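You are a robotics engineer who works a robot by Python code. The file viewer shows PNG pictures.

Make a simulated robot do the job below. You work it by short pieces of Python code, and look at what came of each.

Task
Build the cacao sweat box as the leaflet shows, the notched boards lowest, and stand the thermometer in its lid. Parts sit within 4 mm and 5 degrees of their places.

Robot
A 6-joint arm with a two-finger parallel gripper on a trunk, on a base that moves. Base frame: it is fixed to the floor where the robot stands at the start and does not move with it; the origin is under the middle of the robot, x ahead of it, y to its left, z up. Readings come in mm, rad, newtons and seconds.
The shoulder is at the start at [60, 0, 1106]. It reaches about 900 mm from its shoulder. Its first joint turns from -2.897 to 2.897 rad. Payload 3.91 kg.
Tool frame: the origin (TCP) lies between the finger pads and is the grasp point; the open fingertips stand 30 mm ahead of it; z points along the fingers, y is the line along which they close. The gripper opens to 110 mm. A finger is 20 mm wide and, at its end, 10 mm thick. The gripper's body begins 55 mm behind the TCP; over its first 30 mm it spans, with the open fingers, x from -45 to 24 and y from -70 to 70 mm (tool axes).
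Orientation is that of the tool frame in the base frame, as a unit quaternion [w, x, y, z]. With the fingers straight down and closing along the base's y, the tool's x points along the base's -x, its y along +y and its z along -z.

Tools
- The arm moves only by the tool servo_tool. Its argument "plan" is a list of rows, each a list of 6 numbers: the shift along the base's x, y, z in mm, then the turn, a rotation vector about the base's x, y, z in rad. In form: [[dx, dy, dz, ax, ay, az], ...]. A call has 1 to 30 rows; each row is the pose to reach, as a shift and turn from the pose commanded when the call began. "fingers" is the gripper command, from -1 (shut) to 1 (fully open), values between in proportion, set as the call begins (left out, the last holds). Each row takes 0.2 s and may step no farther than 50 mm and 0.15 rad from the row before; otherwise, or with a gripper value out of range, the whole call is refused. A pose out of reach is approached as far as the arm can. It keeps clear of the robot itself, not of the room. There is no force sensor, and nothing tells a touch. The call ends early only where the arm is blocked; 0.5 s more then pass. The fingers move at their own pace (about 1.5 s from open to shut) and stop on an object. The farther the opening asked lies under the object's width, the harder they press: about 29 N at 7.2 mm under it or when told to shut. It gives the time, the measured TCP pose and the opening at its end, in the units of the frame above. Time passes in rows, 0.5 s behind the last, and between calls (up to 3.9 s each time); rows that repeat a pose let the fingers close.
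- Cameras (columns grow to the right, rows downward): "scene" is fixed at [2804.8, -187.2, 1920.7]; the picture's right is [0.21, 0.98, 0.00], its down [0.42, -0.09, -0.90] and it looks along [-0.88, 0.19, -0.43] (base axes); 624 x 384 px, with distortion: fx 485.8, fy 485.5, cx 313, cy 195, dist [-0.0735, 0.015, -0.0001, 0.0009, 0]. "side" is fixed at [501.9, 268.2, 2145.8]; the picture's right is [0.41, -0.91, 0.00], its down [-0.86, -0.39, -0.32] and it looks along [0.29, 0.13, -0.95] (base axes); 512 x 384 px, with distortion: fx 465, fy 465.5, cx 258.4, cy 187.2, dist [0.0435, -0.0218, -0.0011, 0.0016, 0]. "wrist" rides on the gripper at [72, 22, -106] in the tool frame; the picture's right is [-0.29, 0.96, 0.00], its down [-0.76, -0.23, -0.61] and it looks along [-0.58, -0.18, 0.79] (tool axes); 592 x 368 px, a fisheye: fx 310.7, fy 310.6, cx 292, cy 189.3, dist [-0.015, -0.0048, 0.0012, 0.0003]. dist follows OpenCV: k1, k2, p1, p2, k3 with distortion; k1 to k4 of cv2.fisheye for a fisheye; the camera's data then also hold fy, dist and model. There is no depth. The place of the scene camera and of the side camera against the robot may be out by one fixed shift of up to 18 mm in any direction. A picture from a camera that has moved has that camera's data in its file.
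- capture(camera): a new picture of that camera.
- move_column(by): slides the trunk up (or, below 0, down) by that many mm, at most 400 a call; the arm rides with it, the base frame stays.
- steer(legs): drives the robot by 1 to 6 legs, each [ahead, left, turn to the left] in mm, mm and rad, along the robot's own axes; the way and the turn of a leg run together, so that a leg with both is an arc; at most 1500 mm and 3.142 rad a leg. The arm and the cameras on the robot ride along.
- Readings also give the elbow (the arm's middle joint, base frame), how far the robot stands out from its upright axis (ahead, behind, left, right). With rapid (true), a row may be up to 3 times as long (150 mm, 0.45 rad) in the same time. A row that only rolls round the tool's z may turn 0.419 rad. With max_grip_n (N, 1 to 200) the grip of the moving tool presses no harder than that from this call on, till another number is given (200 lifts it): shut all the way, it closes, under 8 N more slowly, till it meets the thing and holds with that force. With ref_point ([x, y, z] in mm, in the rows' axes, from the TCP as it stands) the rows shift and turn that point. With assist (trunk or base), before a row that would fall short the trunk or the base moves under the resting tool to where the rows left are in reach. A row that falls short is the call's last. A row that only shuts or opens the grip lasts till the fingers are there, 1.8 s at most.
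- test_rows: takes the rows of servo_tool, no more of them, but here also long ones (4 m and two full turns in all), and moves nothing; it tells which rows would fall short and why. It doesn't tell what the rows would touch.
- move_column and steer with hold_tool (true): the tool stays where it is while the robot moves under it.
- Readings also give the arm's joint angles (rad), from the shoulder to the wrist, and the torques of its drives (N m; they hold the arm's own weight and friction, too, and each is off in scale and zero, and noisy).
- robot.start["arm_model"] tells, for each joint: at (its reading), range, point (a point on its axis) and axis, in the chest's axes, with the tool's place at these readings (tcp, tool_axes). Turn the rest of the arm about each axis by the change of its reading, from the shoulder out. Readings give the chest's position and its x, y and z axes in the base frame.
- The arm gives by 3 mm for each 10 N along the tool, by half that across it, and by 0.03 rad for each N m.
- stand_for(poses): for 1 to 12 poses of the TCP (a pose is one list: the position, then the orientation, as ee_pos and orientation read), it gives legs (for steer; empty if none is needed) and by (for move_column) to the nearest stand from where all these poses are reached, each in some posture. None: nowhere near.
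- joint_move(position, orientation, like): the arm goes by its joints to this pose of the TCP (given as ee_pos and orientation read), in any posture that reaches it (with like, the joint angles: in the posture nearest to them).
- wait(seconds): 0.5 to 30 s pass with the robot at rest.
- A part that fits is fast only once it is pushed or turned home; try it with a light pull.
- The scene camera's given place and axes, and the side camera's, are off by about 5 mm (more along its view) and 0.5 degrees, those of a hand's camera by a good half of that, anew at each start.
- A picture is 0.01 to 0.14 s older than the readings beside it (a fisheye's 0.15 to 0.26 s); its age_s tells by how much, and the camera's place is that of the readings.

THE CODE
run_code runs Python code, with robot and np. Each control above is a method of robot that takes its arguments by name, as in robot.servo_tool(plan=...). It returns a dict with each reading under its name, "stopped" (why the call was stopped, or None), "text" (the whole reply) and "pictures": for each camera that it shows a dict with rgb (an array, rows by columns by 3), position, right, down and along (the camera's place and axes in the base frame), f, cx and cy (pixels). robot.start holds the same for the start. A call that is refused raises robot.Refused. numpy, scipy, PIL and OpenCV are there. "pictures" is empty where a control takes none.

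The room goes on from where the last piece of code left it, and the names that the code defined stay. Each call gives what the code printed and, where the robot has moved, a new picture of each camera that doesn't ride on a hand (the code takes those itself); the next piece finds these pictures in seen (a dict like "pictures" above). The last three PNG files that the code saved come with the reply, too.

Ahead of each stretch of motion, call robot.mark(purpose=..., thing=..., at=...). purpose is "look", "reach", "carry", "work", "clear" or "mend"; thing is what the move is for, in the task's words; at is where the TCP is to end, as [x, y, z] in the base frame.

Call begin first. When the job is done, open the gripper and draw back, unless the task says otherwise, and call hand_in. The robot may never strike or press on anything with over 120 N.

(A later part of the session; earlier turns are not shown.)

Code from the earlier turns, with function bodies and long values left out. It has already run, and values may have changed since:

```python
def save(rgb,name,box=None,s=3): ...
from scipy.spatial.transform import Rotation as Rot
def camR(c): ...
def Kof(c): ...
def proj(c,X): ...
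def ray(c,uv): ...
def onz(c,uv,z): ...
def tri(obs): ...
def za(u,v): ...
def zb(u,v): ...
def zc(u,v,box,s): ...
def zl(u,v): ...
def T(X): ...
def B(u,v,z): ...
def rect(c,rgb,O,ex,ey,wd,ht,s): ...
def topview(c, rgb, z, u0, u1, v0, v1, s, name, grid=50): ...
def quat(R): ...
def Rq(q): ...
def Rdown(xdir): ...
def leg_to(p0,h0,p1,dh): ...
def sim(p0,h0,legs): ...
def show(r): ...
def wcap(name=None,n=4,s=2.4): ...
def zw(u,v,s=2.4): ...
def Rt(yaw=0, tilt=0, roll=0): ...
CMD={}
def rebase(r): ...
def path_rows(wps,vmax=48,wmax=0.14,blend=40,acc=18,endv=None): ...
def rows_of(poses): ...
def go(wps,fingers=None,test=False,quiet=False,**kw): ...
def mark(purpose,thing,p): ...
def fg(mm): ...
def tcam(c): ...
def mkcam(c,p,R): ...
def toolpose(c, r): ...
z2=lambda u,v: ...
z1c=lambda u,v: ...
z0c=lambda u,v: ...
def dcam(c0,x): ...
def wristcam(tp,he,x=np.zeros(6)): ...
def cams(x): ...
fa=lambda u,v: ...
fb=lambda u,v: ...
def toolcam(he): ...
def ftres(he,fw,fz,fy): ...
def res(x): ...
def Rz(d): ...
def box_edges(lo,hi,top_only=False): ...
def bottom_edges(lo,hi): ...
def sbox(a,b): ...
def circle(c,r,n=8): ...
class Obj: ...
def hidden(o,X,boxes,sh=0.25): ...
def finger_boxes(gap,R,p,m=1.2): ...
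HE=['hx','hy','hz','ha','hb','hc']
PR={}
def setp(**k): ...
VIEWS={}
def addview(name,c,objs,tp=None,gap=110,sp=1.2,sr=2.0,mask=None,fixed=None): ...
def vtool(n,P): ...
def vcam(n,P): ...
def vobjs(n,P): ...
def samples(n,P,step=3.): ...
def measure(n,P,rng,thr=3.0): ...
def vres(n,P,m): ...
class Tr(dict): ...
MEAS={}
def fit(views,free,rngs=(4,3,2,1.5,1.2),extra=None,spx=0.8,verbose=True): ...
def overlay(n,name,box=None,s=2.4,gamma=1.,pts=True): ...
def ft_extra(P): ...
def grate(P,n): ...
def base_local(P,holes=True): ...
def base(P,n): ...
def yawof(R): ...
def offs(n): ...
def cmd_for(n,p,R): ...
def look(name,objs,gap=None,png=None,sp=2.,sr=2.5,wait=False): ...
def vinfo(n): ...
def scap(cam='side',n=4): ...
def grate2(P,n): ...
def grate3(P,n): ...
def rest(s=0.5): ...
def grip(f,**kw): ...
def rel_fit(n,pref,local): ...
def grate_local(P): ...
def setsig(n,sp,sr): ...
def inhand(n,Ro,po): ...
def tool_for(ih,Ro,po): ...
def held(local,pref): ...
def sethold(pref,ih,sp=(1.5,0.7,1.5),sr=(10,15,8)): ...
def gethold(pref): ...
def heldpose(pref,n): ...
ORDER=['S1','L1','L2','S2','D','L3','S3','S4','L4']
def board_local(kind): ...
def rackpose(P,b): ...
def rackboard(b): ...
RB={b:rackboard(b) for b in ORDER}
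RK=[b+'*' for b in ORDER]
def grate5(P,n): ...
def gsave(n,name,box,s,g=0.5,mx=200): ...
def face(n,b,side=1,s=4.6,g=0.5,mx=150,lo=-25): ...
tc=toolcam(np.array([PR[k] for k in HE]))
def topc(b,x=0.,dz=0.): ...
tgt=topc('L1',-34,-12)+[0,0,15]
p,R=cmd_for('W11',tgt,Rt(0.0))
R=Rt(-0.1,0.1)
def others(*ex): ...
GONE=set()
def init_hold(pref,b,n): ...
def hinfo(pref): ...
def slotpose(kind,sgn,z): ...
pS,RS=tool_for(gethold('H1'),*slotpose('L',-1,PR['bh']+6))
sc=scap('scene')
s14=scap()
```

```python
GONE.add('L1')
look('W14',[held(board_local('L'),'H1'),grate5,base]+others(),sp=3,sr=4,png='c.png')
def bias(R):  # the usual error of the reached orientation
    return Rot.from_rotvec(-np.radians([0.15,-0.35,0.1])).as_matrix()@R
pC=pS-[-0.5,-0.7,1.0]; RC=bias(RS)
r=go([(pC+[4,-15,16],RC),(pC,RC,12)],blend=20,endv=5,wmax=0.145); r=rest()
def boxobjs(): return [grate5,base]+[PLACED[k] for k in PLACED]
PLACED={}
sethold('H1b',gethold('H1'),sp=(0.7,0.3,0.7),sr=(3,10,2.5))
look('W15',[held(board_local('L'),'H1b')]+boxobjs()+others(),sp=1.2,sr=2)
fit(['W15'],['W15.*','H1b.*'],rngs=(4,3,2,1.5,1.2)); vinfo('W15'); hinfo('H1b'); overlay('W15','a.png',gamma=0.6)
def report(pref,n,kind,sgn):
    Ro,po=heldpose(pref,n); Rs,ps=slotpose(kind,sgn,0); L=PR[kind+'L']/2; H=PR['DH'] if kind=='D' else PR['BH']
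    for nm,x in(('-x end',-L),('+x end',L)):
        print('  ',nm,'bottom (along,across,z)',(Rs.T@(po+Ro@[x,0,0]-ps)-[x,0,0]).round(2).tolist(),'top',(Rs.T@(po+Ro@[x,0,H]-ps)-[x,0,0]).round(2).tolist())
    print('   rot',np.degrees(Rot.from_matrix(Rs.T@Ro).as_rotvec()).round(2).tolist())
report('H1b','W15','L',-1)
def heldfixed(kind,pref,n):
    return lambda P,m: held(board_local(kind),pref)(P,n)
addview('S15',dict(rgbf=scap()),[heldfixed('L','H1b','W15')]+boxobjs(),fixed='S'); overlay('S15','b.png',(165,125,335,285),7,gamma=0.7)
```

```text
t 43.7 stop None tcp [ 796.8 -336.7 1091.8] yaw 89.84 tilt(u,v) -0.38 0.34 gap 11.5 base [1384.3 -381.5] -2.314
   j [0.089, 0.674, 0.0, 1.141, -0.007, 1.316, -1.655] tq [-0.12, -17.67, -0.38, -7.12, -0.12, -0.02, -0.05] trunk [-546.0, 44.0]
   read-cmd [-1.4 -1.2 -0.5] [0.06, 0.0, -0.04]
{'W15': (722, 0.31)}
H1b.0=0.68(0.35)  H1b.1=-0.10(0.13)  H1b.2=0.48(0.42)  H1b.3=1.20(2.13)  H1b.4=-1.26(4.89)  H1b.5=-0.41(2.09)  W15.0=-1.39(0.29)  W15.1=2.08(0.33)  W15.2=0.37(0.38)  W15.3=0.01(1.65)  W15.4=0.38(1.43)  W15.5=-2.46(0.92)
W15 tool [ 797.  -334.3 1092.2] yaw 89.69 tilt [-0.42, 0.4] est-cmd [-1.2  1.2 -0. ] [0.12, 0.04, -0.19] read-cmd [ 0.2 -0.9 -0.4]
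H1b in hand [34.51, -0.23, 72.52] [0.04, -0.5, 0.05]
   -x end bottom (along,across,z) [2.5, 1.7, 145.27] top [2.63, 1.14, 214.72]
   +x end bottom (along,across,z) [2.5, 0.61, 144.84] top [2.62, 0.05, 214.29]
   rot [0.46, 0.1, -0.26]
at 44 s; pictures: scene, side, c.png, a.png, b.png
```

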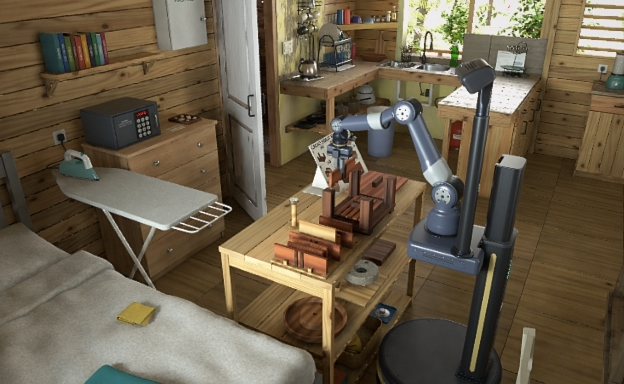

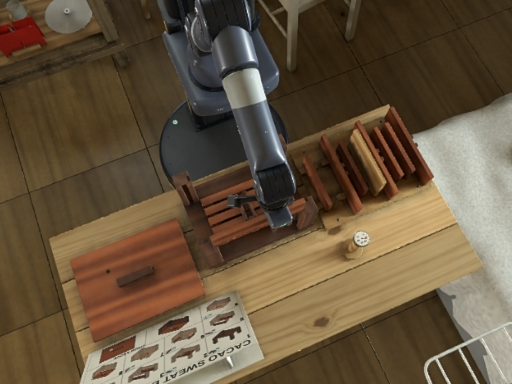

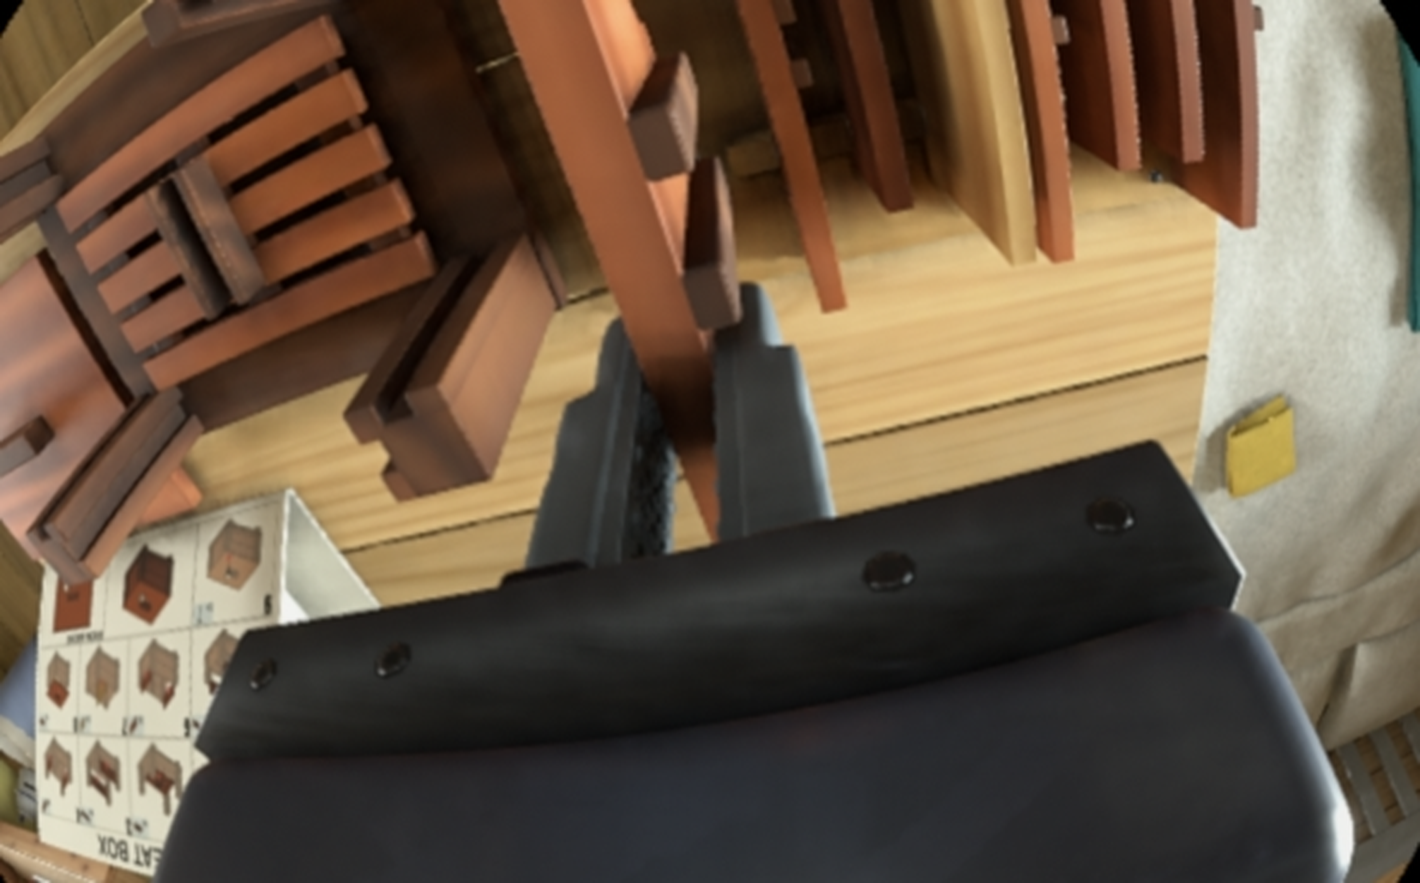

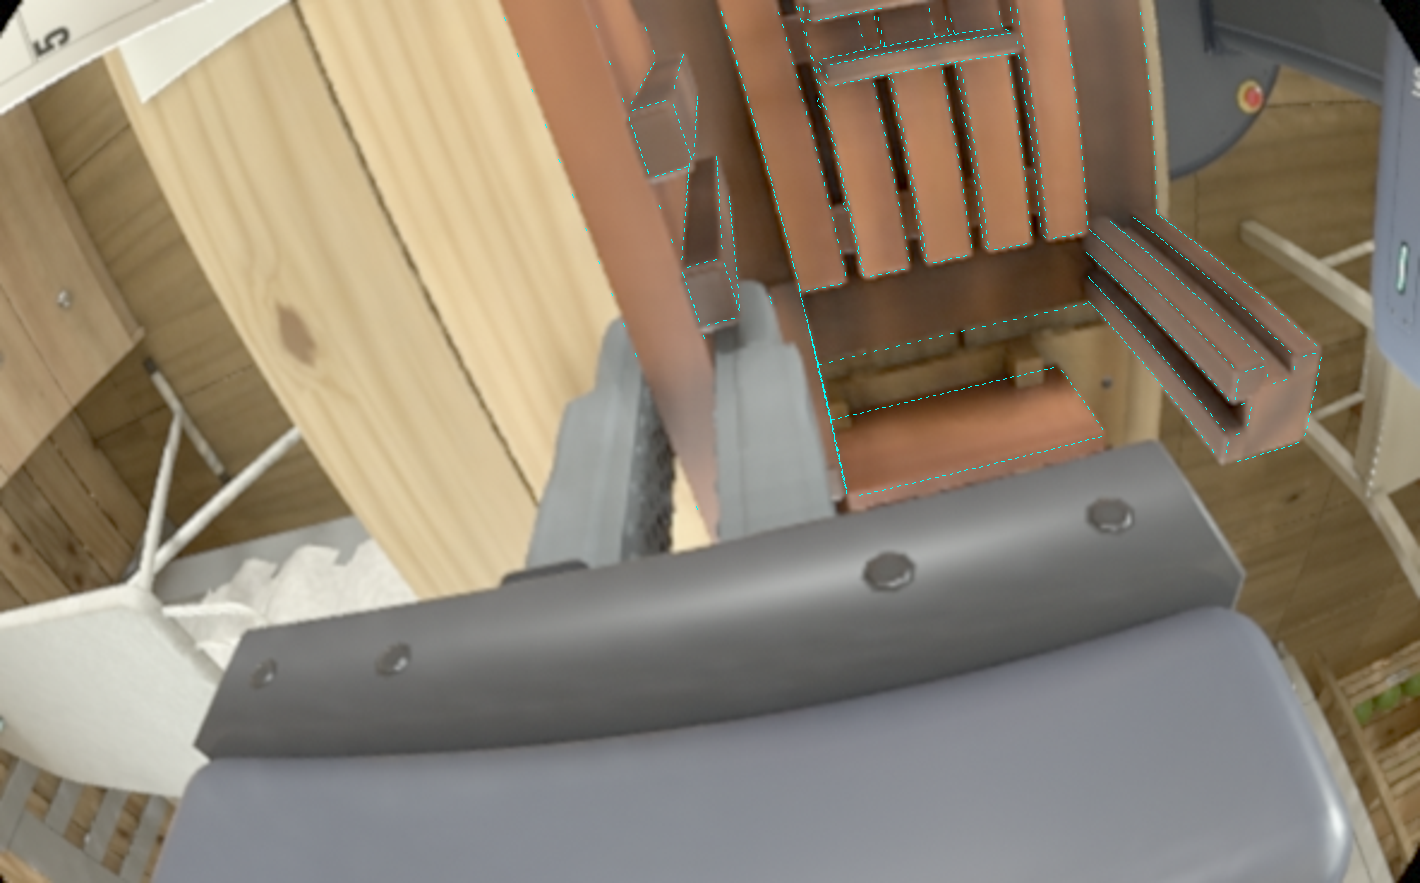

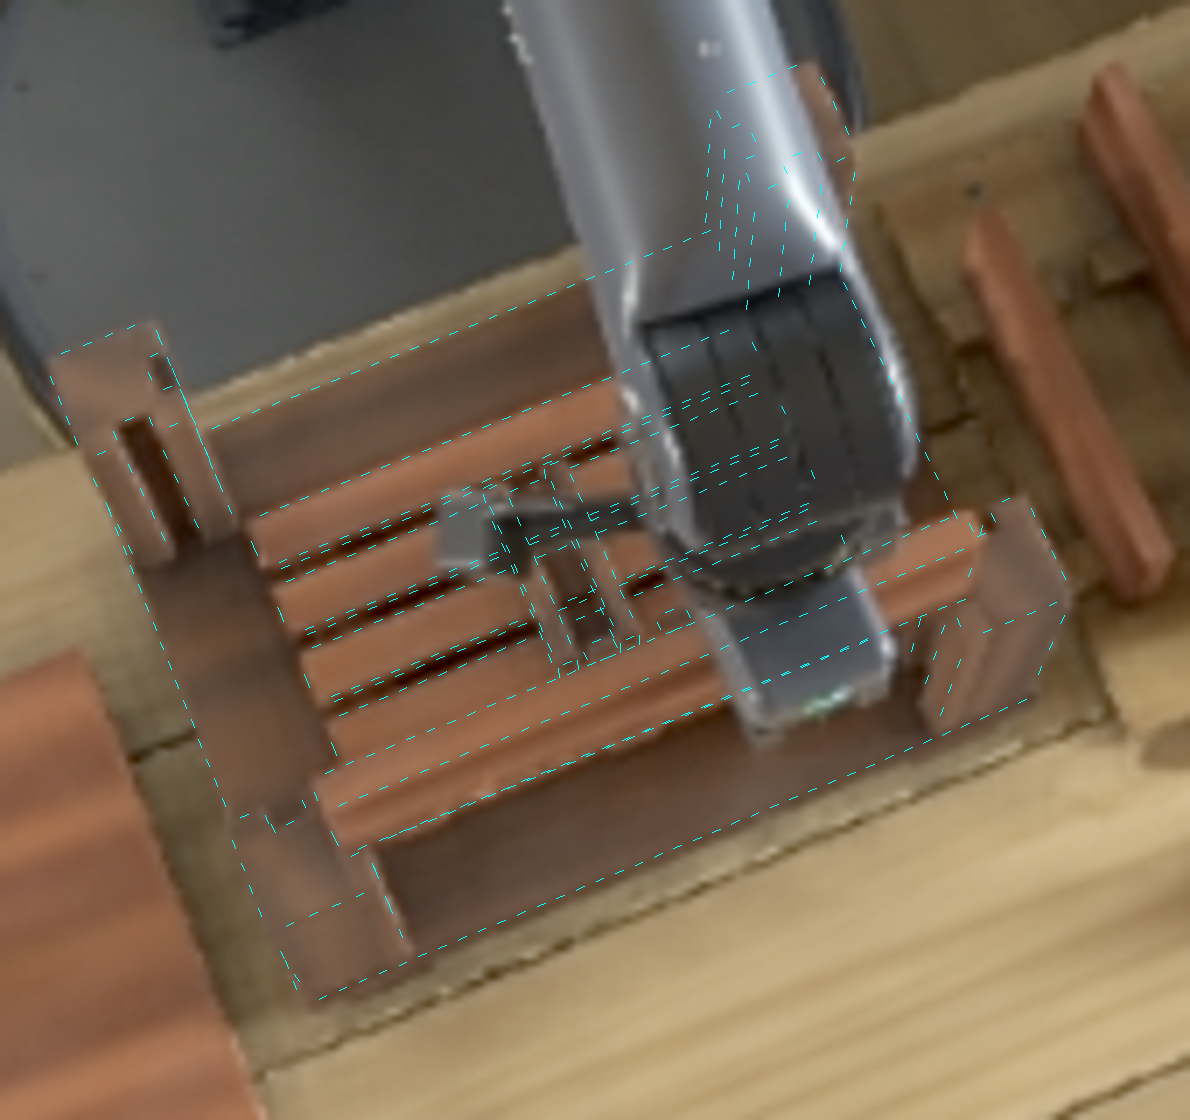

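```python
import time; t0=time.time()
VIEWS['S0']['objs']=[grate,base]+list(RB.values())
setsig('W14',3,4)
VIEWS['W14']['objs']=[held(board_local('L'),'H1b'),grate5,base]+others()
fit(['W14'],['W14.*'],rngs=(4,3,2,1.5),verbose=False)
ALLV=['S0','C0','W0','W1','W7','W8','W9','W10','W11','W12','W13','W14','W15']
GEO=['gL','gW','gs','gt','gr*','b*','h*','f*','LL','SL','BH','BT','rw','rt','rh','rz','S.*','C.*']
fit(ALLV,GEO+RK+['gu','gv','gz','gyaw','g3*','g5*','HG.*','HG2.*','H1.*','H1b.*']+[n+'.*' for n in ALLV if n[0]=='W'],extra=[ft_extra],rngs=(1.5,1.2))
print(time.time()-t0)
for n in ALLV[4:]: vinfo(n)
hinfo('H1'); hinfo('H1b'); report('H1b','W15','L',-1)
overlay('W15','a.png',(440,70,560,200),9,gamma=0.6); overlay('W9','b.png',(10,0,160,120),9,gamma=0.6); overlay('W14','c.png',(130,80,250,220),8,gamma=0.6)
```

```text
{'S0': (1099, 0.15), 'C0': (183, 0.17), 'W0': (337, 0.09), 'W1': (468, 0.17), 'W7': (596, 0.21), 'W8': (547, 0.2), 'W9': (1002, 0.25), 'W10': (764, 0.16), 'W11': (1566, 0.17), 'W12': (699, 0.15), 'W13': (718, 0.16), 'W14': (1332, 0.19), 'W15': (761, 0.22)}
hx=-1.12(0.28)  hy=1.14(0.18)  hz=0.71(0.51)  ha=2.79(0.74)  hb=-4.63(0.80)  hc=-3.43(1.03)  S.0=0.91(3.58)  C.0=-8.40(6.59)  S.1=-1.80(3.09)  C.1=4.02(4.85)  S.2=8.86(2.33)  C.2=6.81(7.46)  S.3=-0.68(2.31)  C.3=2.02(2.84)  S.4=-1.18(2.72)  C.4=4.18(4.16)  S.5=-1.08(1.50)  C.5=-2.46(2.36)  fw=9.43(0.08)  fz=29.92(0.42)  fy=0.61(0.17)  gu=645.56(0.57)  gv=-366.13(0.63)  gz=856.33(0.64)  gyaw=7.87(0.12)  gL=221.42(0.38)  gW=141.86(0.24)  gs=21.78(0.05)  gt=7.93(0.07)  grw=18.02(0.08)  grt=8.34(0.07)  grL=78.82(0.21)  grh=19.75(0.16)  bu=892.98(0.49)  bv=-302.29(0.49)  bz=874.23(0.61)  byaw=-0.09(0.07)  bL=312.86(0.53)  bW=232.71(0.38)  bp=43.00(0.10)  bh=140.10(0.27)  bs=14.30(0.11)  bd=8.78(0.17)  bpL=319.71(0.56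)  bpW=238.43(0.44)  bso=21.42(0.08)  hv1=30.22(0.21)  hv2=80.16(0.33)  hu=39.70(0.27)  hr=4.34(0.16)  W0.0=0.12(1.01)  W0.1=-0.07(0.97)  W0.2=-0.58(0.99)  W0.3=-0.37(1.63)  W0.4=1.12(1.36)  W0.5=0.40(1.36)  W1.0=-0.32(0.88)  W1.1=-0.67(1.12)  W1.2=-2.40(1.00)  W1.3=-0.07(1.68)  W1.4=0.93(1.56)  W1.5=0.84(1.25)  g3u=588.46(0.90)  g3v=-392.99(0.85)  g3yaw=10.68(0.11)  W7.0=0.03(0.85)  W7.1=0.36(0.85)  W7.2=-0.62(0.50)  W7.3=-0.15(1.03)  W7.4=-2.12(1.36)  W7.5=1.59(1.50)  W8.0=-0.03(0.85)  W8.1=-0.33(0.85)  W8.2=0.06(0.50)  W8.3=-0.30(1.04)  W8.4=-1.82(1.33)  W8.5=-1.60(1.50)  HG.0=0.37(0.25)  HG.1=0.24(0.11)  HG.2=-0.65(0.49)  HG.3=-5.24(1.34)  HG.4=3.57(1.80)  HG.5=-2.16(1.23)  W9.0=-0.25(0.50)  W9.1=-0.44(0.55)  W9.2=-0.03(0.46)  W9.3=-1.87(1.12)  W9.4=0.71(1.24)  W9.5=-0.75(0.98)  W10.0=0.45(0.49)  W10.1=-0.55(0.51)  W10.2=-0.51(0.45)  W10.3=3.10(1.04)  W10.4=0.15(1.46)  W10.5=0.78(1.14)  HG2.0=-0.15(0.25)  HG2.1=0.01(0.11)  HG2.2=0.20(0.48)  HG2.3=0.71(1.24)  HG2.4=-2.67(1.62)  HG2.5=0.48(1.20)  LL=240.82(0.66)  SL=161.63(0.77)  BH=68.68(0.52)  BT=12.20(0.05)  DL=173.53(1.40)  DH=116.57(0.58)  DT=10.85(0.17)  rw=15.41(0.14)  rt=11.49(0.10)  rh=6.71(0.06)  rz=850.68(0.66)  S1u=877.80(0.66)  S1v=-519.81(0.66)  S1y=-0.09(0.11)  S1l=-0.24(0.43)  L1u=877.94(0.48)  L1v=-558.06(0.58)  L1y=-0.02(0.12)  L1l=-1.42(0.32)  L2u=877.78(0.48)  L2v=-593.87(0.52)  L2y=-0.03(0.10)  L2l=-0.46(0.18)  S2u=878.27(0.66)  S2v=-630.66(0.54)  S2y=-0.05(0.13)  S2l=-0.17(0.21)  Du=871.68(0.83)  Dv=-667.59(0.62)  Dy=-0.18(0.14)  Dl=0.06(0.17)  L3u=877.35(0.61)  L3v=-704.77(1.25)  L3y=0.10(0.21)  L3l=0.06(0.99)  S3u=877.62(0.72)  S3v=-742.14(1.12)  S3y=0.04(0.20)  S3l=-0.22(0.81)  S4u=877.35(0.83)  S4v=-780.11(1.31)  S4y=0.06(0.27)  S4l=-0.99(0.96)  L4u=877.77(0.72)  L4v=-815.54(1.06)  L4y=-0.22(0.21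)  L4l=0.24(0.70)  g5u=891.24(0.49)  g5v=-302.44(0.51)  g5yaw=-0.46(0.07)  g5z=892.18(0.60)  W11.0=0.67(0.44)  W11.1=0.24(0.44)  W11.2=0.26(0.43)  W11.3=-0.02(0.80)  W11.4=1.07(1.02)  W11.5=0.94(0.81)  W12.0=0.03(0.44)  W12.1=-0.32(0.45)  W12.2=0.83(0.44)  W12.3=-0.46(0.99)  W12.4=1.07(1.15)  W12.5=-0.08(0.85)  H1.0=0.14(0.44)  H1.1=-0.13(0.25)  H1.2=-0.07(0.54)  H1.3=-0.70(3.35)  H1.4=-0.53(5.24)  H1.5=0.79(2.78)  W13.0=0.05(0.45)  W13.1=-0.37(0.46)  W13.2=0.84(0.44)  W13.3=-0.03(0.99)  W13.4=0.66(1.15)  W13.5=-0.15(0.85)  W14.0=0.76(0.49)  W14.1=-0.51(0.49)  W14.2=0.02(0.48)  W14.3=-0.90(0.97)  W14.4=2.54(1.29)  W14.5=-0.19(0.86)  H1b.0=0.54(0.34)  H1b.1=-0.08(0.14)  H1b.2=0.29(0.52)  H1b.3=0.84(1.98)  H1b.4=1.56(4.35)  H1b.5=-0.76(1.82)  W15.0=-0.86(0.53)  W15.1=0.97(0.59)  W15.2=-0.09(0.54)  W15.3=-0.16(1.62)  W15.4=0.45(1.47)  W15.5=-1.04(1.13)
30.83086633682251
W7 tool [ 608.8 -384.6  889.3] yaw 10.58 tilt [-11.5, -2.24] est-cmd [ 0.7 -0.5  2.3] [-0.05, -0.22, 0.06] read-cmd [ 0.7 -0.9  2.9]
W8 tool [ 609.2 -389.6  889.6] yaw 10.56 tilt [-11.37, -2.15] est-cmd [ 0.2 -0.9  0.8] [0.03, -0.35, 0.03] read-cmd [ 0.2 -0.5  0.7]
W9 tool [ 913.7 -302.7 1085.5] yaw -0.02 tilt [-11.77, 0.01] est-cmd [ 0.7 -1.1 -0. ] [0.06, -0.15, 0.23] read-cmd [ 1.  -0.6  0. ]
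W10 tool [ 912.2 -302.8  924.9] yaw -0.46 tilt [-12.19, 0.31] est-cmd [ 0.  -1.3  2.4] [0.03, 0.02, 0.11] read-cmd [-0.4 -0.7  2.9]
W11 tool [ 885.  -491.5 1046.1] yaw 0.21 tilt [0.1, 0.08] est-cmd [ 0.  -1.5  1.1] [0.08, -0.1, 0.21] read-cmd [-0.6 -1.7  0.9]
W12 tool [ 843.3 -556.5  921.8] yaw 0.19 tilt [0.18, 0.08] est-cmd [ 0.1 -1.5  0.7] [0.07, -0.28, 0.29] read-cmd [ 0.1 -1.2 -0.1]
W13 tool [ 843.2 -556.9  922.1] yaw 0.18 tilt [0.23, 0.11] est-cmd [ 0.1 -1.9  1. ] [0.11, -0.33, 0.28] read-cmd [ 0.  -1.6  0.1]
W14 tool [ 843.  -556.3 1108.7] yaw 0.19 tilt [0.1, 0.13] est-cmd [-0.2 -1.3  0.7] [0.13, -0.2, 0.29] read-cmd [-1.  -0.8  0.6]
W15 tool [ 797.5 -335.4 1091.8] yaw 89.78 tilt [-0.42, 0.39] est-cmd [-0.7  0.  -0.5] [0.11, 0.05, -0.1] read-cmd [ 0.2 -0.9 -0.4]
H1 in hand [34.05, -0.13, 71.65] [-0.04, -0.45, 0.05]
H1b in hand [34.37, -0.22, 72.33] [0.02, -0.34, 0.03]
   -x end bottom (along,across,z) [1.63, 1.51, 145.36] top [1.57, 0.98, 214.05]
   +x end bottom (along,across,z) [1.63, 0.84, 145.57] top [1.57, 0.3, 214.25]
   rot [0.45, -0.05, -0.16]
at 44 s; pictures: a.png, b.png, c.png
```

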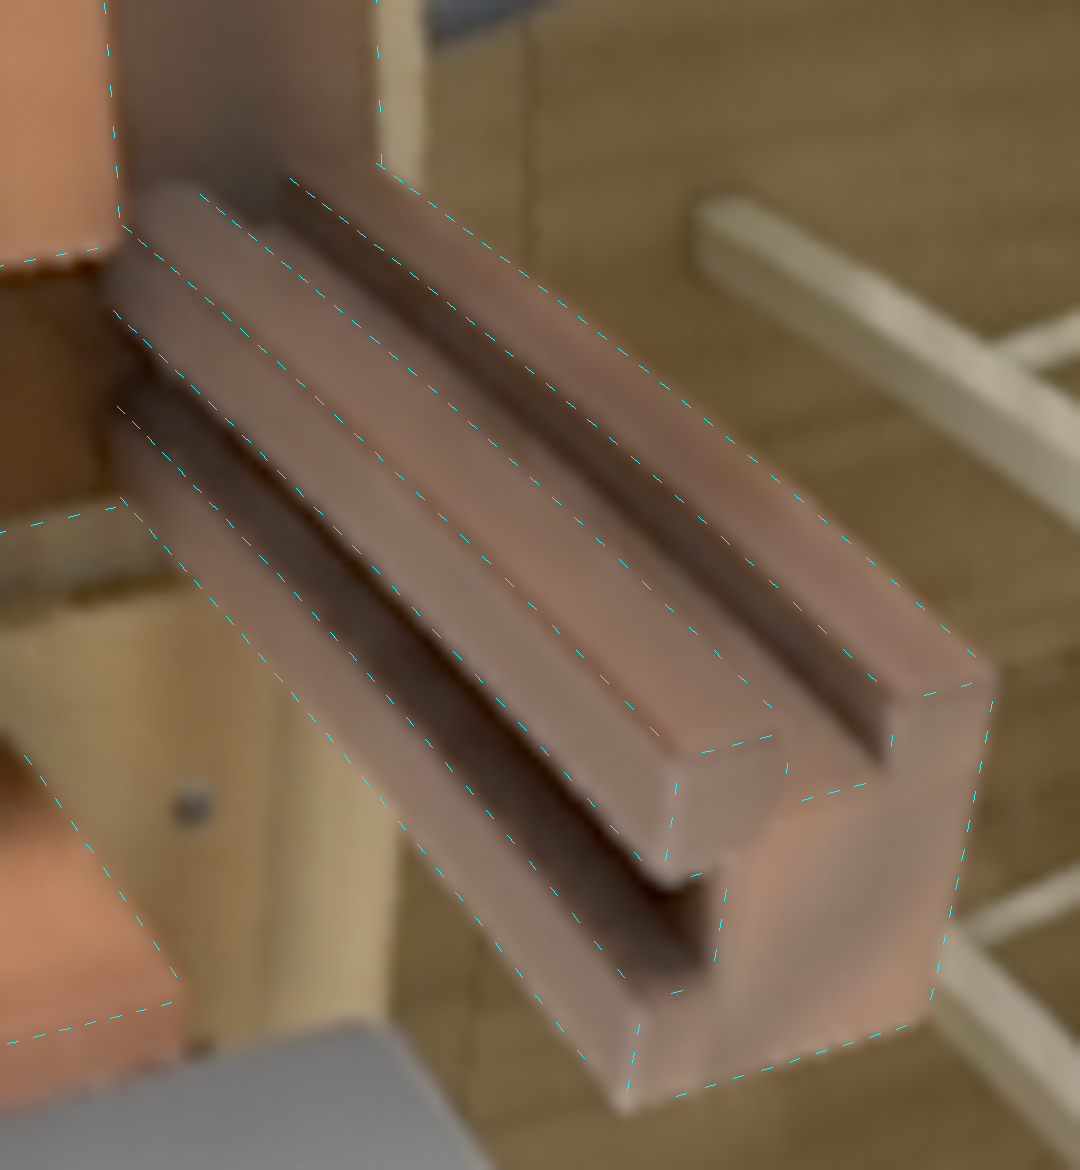

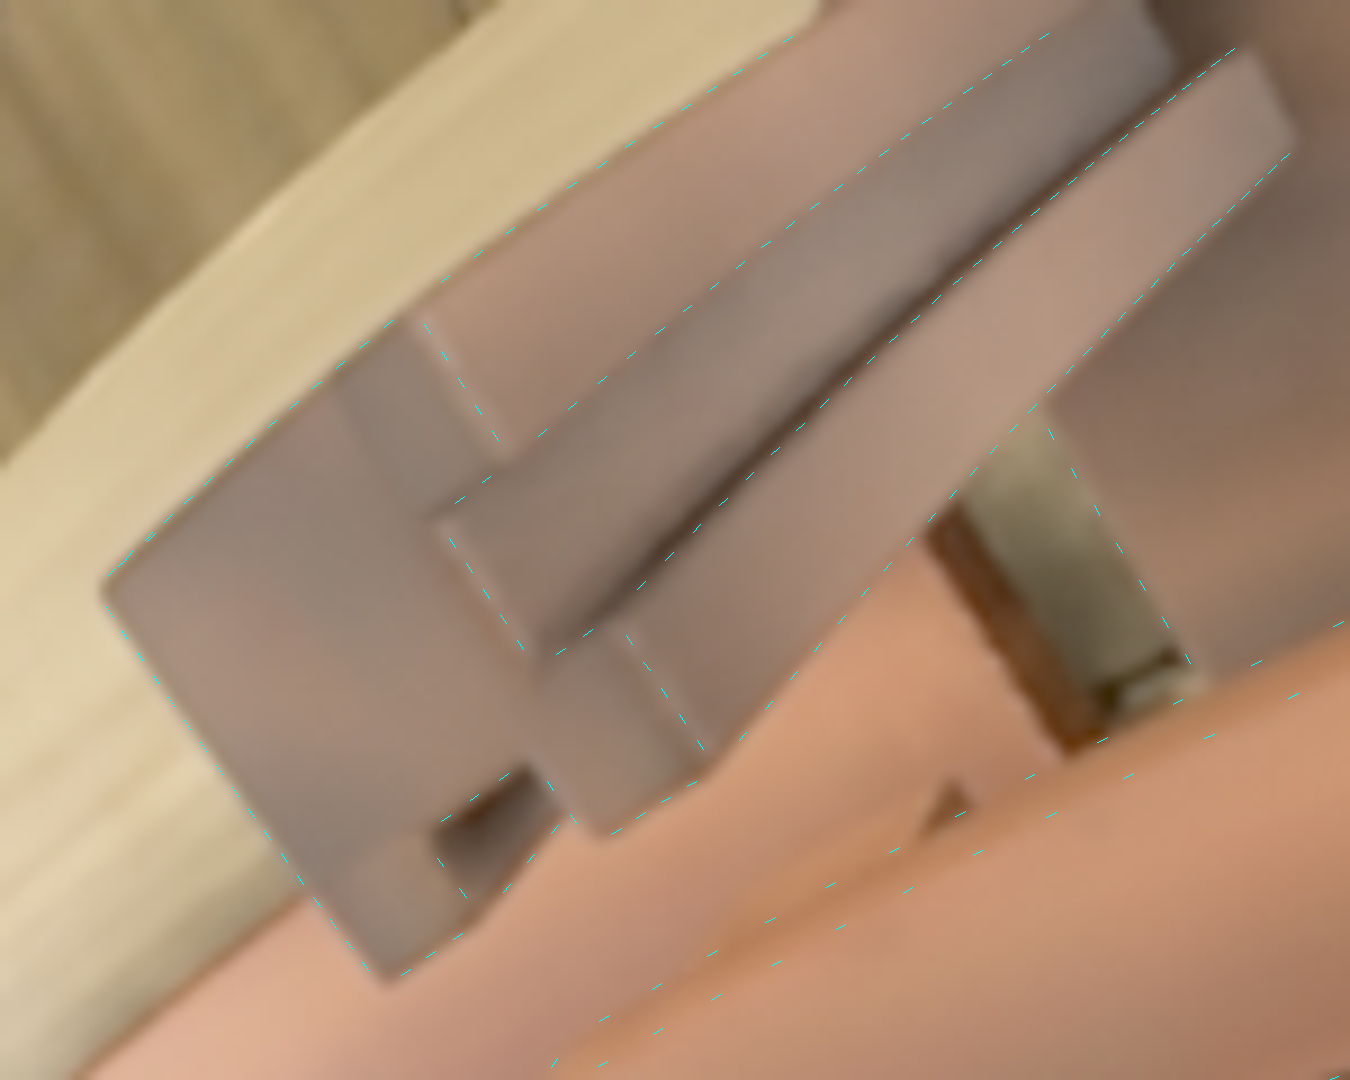

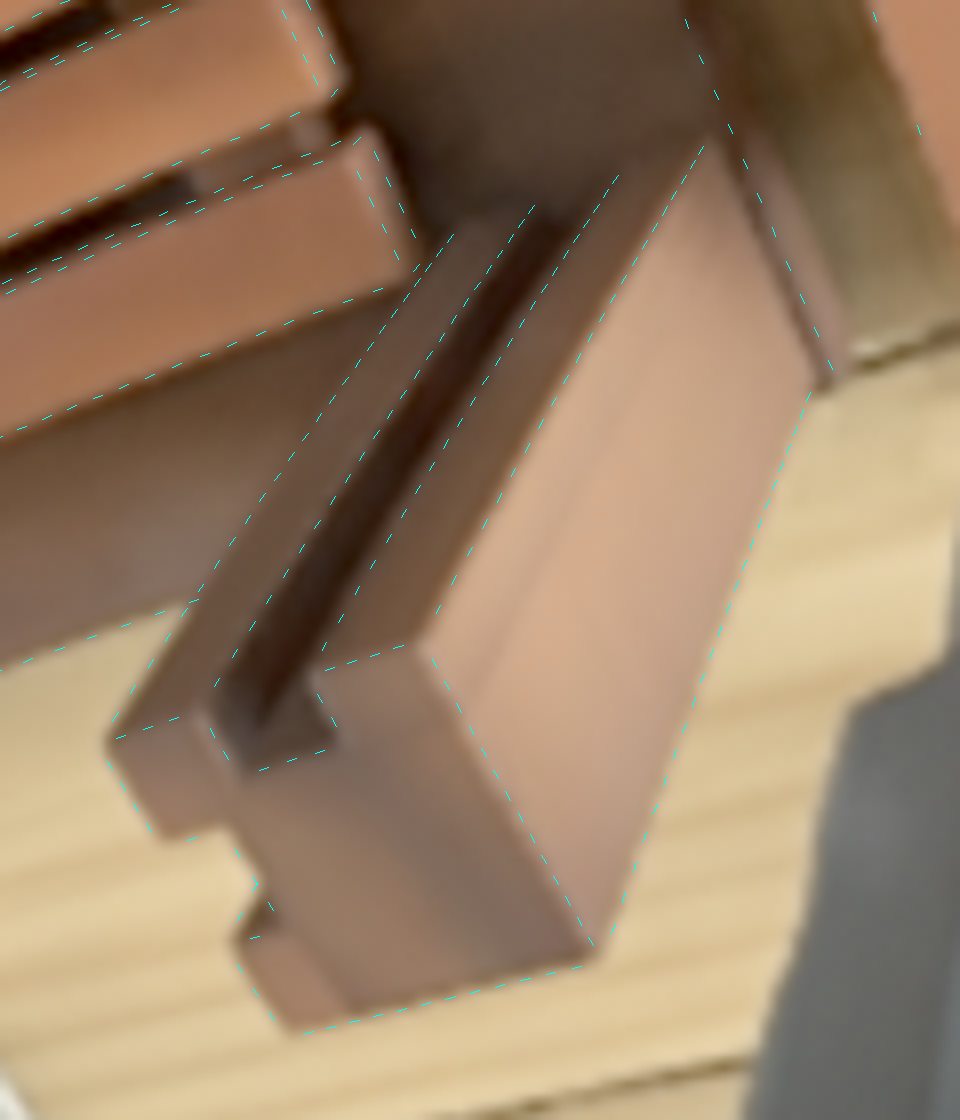

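```python
def slot_cmd(pref,n,kind,sgn,z):
    return cmd_for(n,*tool_for(gethold(pref),*slotpose(kind,sgn,z)))
def check(n,pref,kind,sgn,png='a.png',prev=None,rngs=(3,2,1.5,1.2),freeh=True):
    look(n,[held(board_local(kind),pref)]+boxobjs()+others(),sp=1.0,sr=1.6)
    fit([n]+(prev or []),[n+'.*']+([pref+'.*'] if freeh else [])+[k+'.*' for k in (prev or [])],rngs=rngs,verbose=False); vinfo(n); hinfo(pref); report(pref,n,kind,sgn)
    print('   n',len(MEAS[n]['ei']),'med',np.median(np.abs(vres(n,PR,MEAS[n]))).round(2).tolist())
    if png: overlay(n,png,gamma=0.6)
p,R=slot_cmd('H1b','W15','L',-1,PR['bh']+2.5)
r=go([(p,R,3)]); r=rest()
check('W16','H1b','L',-1,prev=['W15'])
```

```text
t 45.1 stop None tcp [ 799.1 -338.2 1089.8] yaw 90.09 tilt(u,v) -0.06 0.47 gap 11.5 base [1384.3 -381.5] -2.314
   j [0.086, 0.675, 0.0, 1.145, -0.009, 1.318, -1.656] tq [0.08, -17.57, -0.25, -6.82, -0.04, 0.06, -0.07] trunk [-546.0, 44.0]
   read-cmd [ 0.2 -1.2  0.4] [0.24, 0.12, 0.05]
W16 tool [ 799.  -336.9 1089.7] yaw 90.11 tilt [-0.04, 0.4] est-cmd [0.1 0.  0.3] [0.17, 0.11, 0.06] read-cmd [ 0.7 -0.6  0.7]
H1b in hand [34.4, -0.23, 72.53] [0.01, -0.29, 0.05]
   -x end bottom (along,across,z) [0.1, -0.86, 142.96] top [-0.03, -0.92, 211.65]
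   +x end bottom (along,across,z) [0.1, -0.25, 143.42] top [-0.03, -0.31, 212.1]
   rot [0.05, -0.11, 0.15]
   n 741 med 0.23
at 46 s; pictures: scene, side, a.png
```

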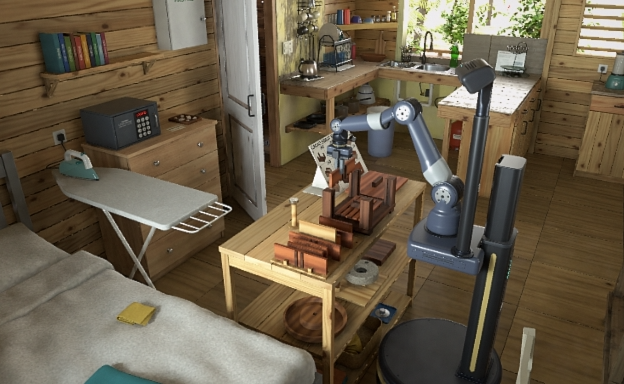

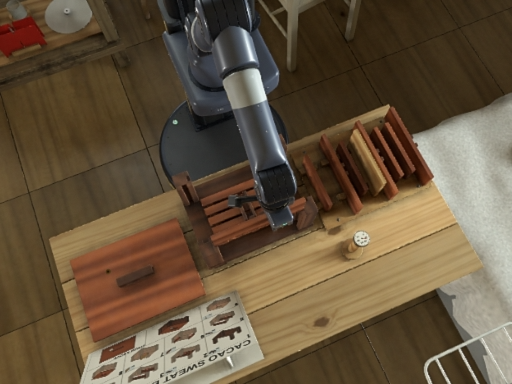

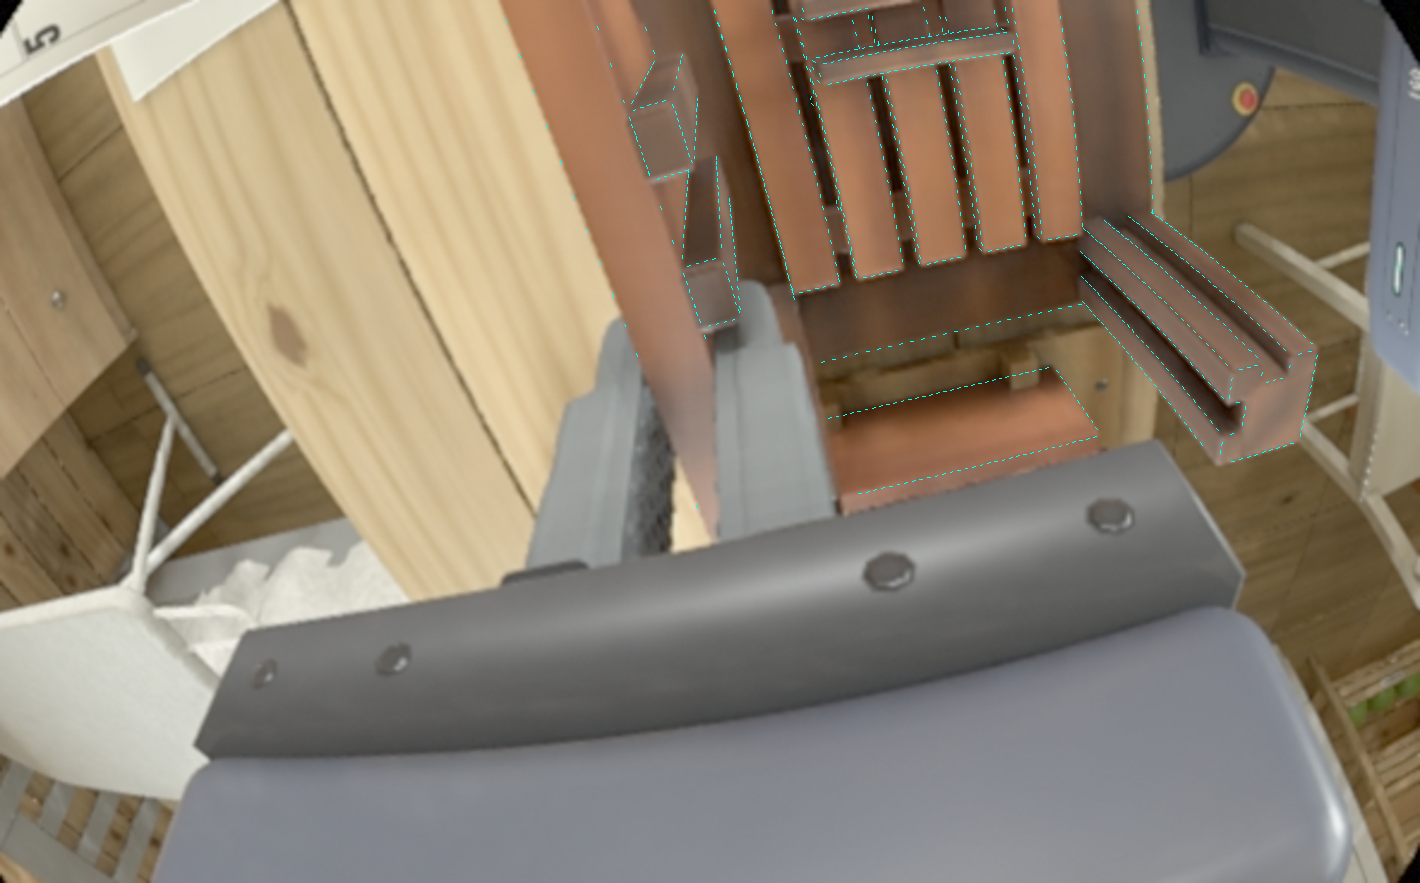

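```python
def blendcmd(p,R,f):
    Rr=Rot.from_rotvec(Rot.from_matrix(R@CMD['R'].T).as_rotvec()*f).as_matrix()@CMD['R']
    return np.r_[CMD['p'][:2]+(p[:2]-CMD['p'][:2])*f,p[2]],Rr
p,R=blendcmd(*slot_cmd('H1b','W16','L',-1,PR['bh']-8),0.7)
r=go([(p+[0,0,9.5],R,2),(p,R,4)],blend=0); r=rest()
sethold('H1c',gethold('H1b'),sp=(0.7,0.3,0.7),sr=(3,15,3))
check('W17','H1c','L',-1)
```

```text
t 46.9 stop None tcp [ 797.9 -337.4 1078.4] yaw 89.95 tilt(u,v) -0.21 0.53 gap 11.5 base [1384.3 -381.5] -2.314
   j [0.087, 0.686, 0.0, 1.166, -0.009, 1.285, -1.656] tq [-0.2, -17.74, -0.38, -6.88, 0.04, 0.05, -0.05] trunk [-546.0, 44.0]
   read-cmd [-0.5 -0.5 -0. ] [0.38, 0.31, 0.01]
W17 tool [ 798.6 -337.  1078.2] yaw 90.08 tilt [-0.05, 0.46] est-cmd [ 0.2 -0.1 -0.2] [0.31, 0.15, 0.14] read-cmd [ 0.5 -0.5  1. ]
H1c in hand [34.48, -0.23, 72.57] [0.01, -0.21, 0.04]
   -x end bottom (along,across,z) [0.18, -0.49, 131.19] top [-0.12, -0.56, 199.87]
   +x end bottom (along,across,z) [0.18, 0.07, 132.27] top [-0.13, -0.0, 200.95]
   rot [0.06, -0.26, 0.13]
   n 725 med 0.21
at 47 s; pictures: scene, side, a.png
```

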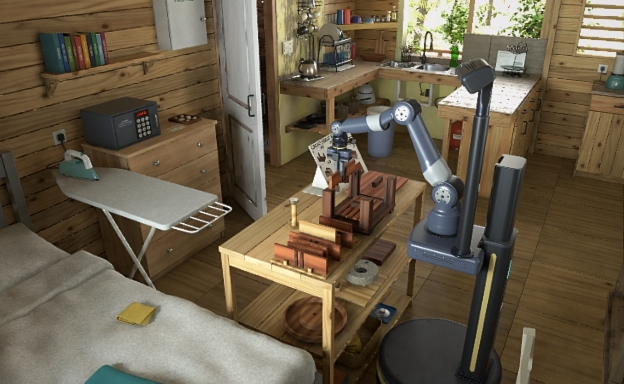

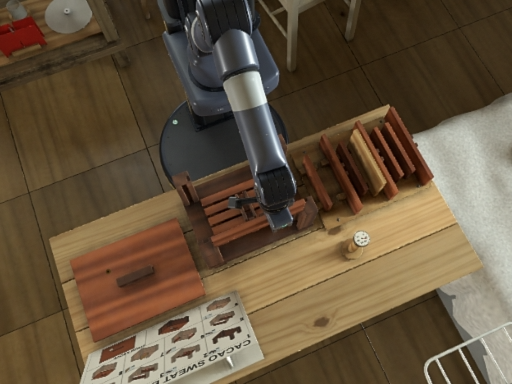

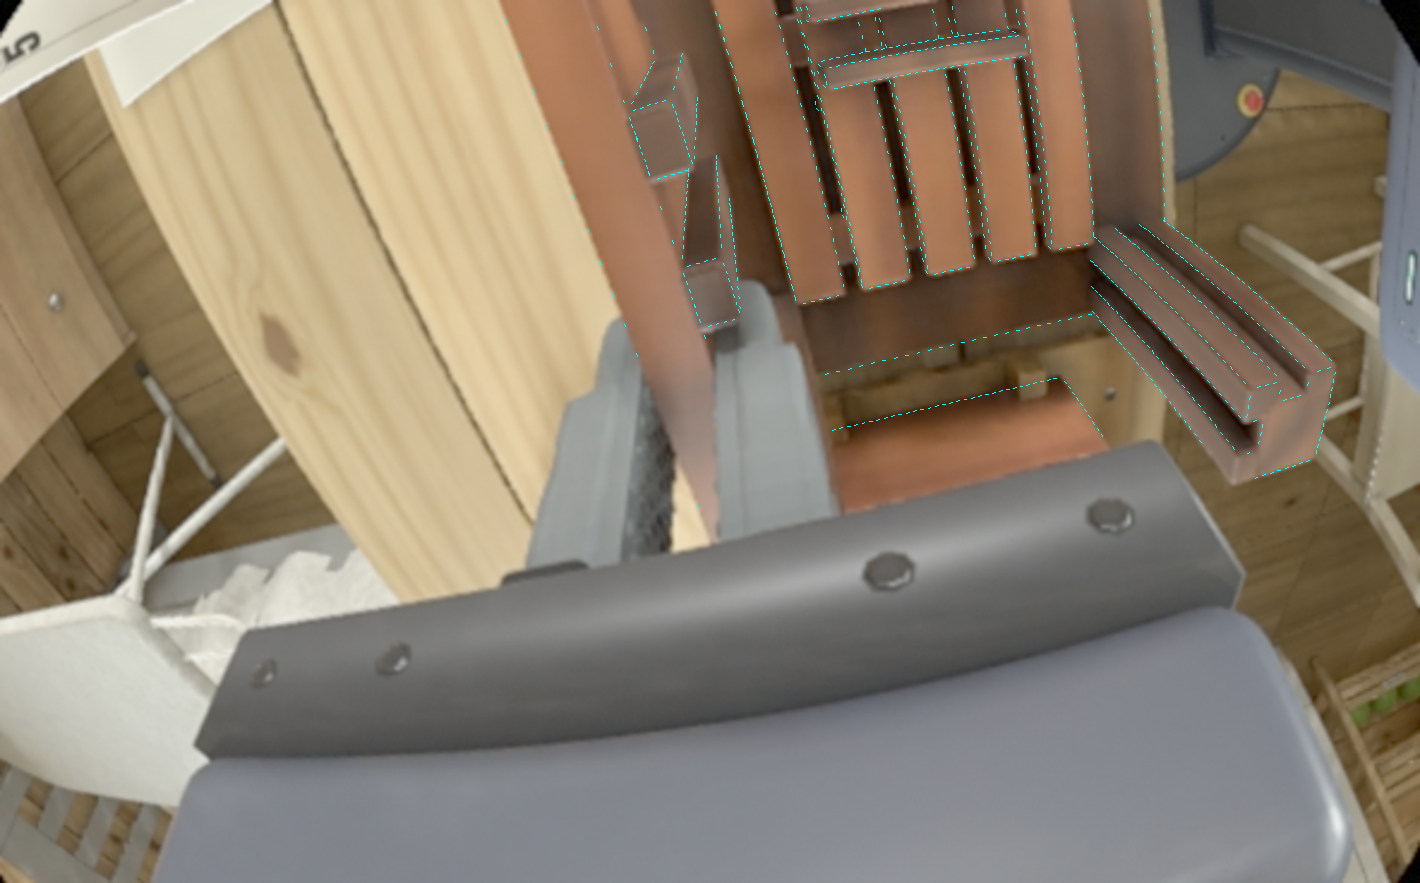

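```python
p,R=blendcmd(*slot_cmd('H1c','W17','L',-1,-0.3),0.6)
mark('carry','the first notched long board',p)
r=go([(p+[0,0,8],R,18),(p,R,5)],blend=0,acc=8,endv=3); r=rest()
check('W18','H1c','L',-1)
```

```text
t 49.7 stop None tcp [ 796.6 -337.2  947.4] yaw 90.05 tilt(u,v) 0.24 0.34 gap 11.5 base [1384.3 -381.5] -2.314
   j [0.089, 0.873, 0.0, 1.278, -0.005, 0.993, -1.656] tq [-0.48, -17.87, -0.29, -5.52, -0.13, 0.0, 0.04] trunk [-546.0, 44.0]
   read-cmd [-1.5 -0.3  0.9] [0.34, -0.1, 0.19]
W18 tool [ 798.3 -336.   946.8] yaw 89.99 tilt [0.23, 0.21] est-cmd [0.1 0.9 0.2] [0.21, -0.1, 0.13] read-cmd [-0.2 -0.1  1.1]
H1c in hand [34.45, -0.2, 71.92] [-0.07, -0.0, -0.0]
   -x end bottom (along,across,z) [0.9, -0.52, 0.33] top [0.65, -0.16, 69.01]
   +x end bottom (along,across,z) [0.9, -0.18, 1.2] top [0.65, 0.19, 69.88]
   rot [-0.3, -0.21, 0.08]
   n 821 med 0.19
at 50 s; pictures: scene, side, a.png
```

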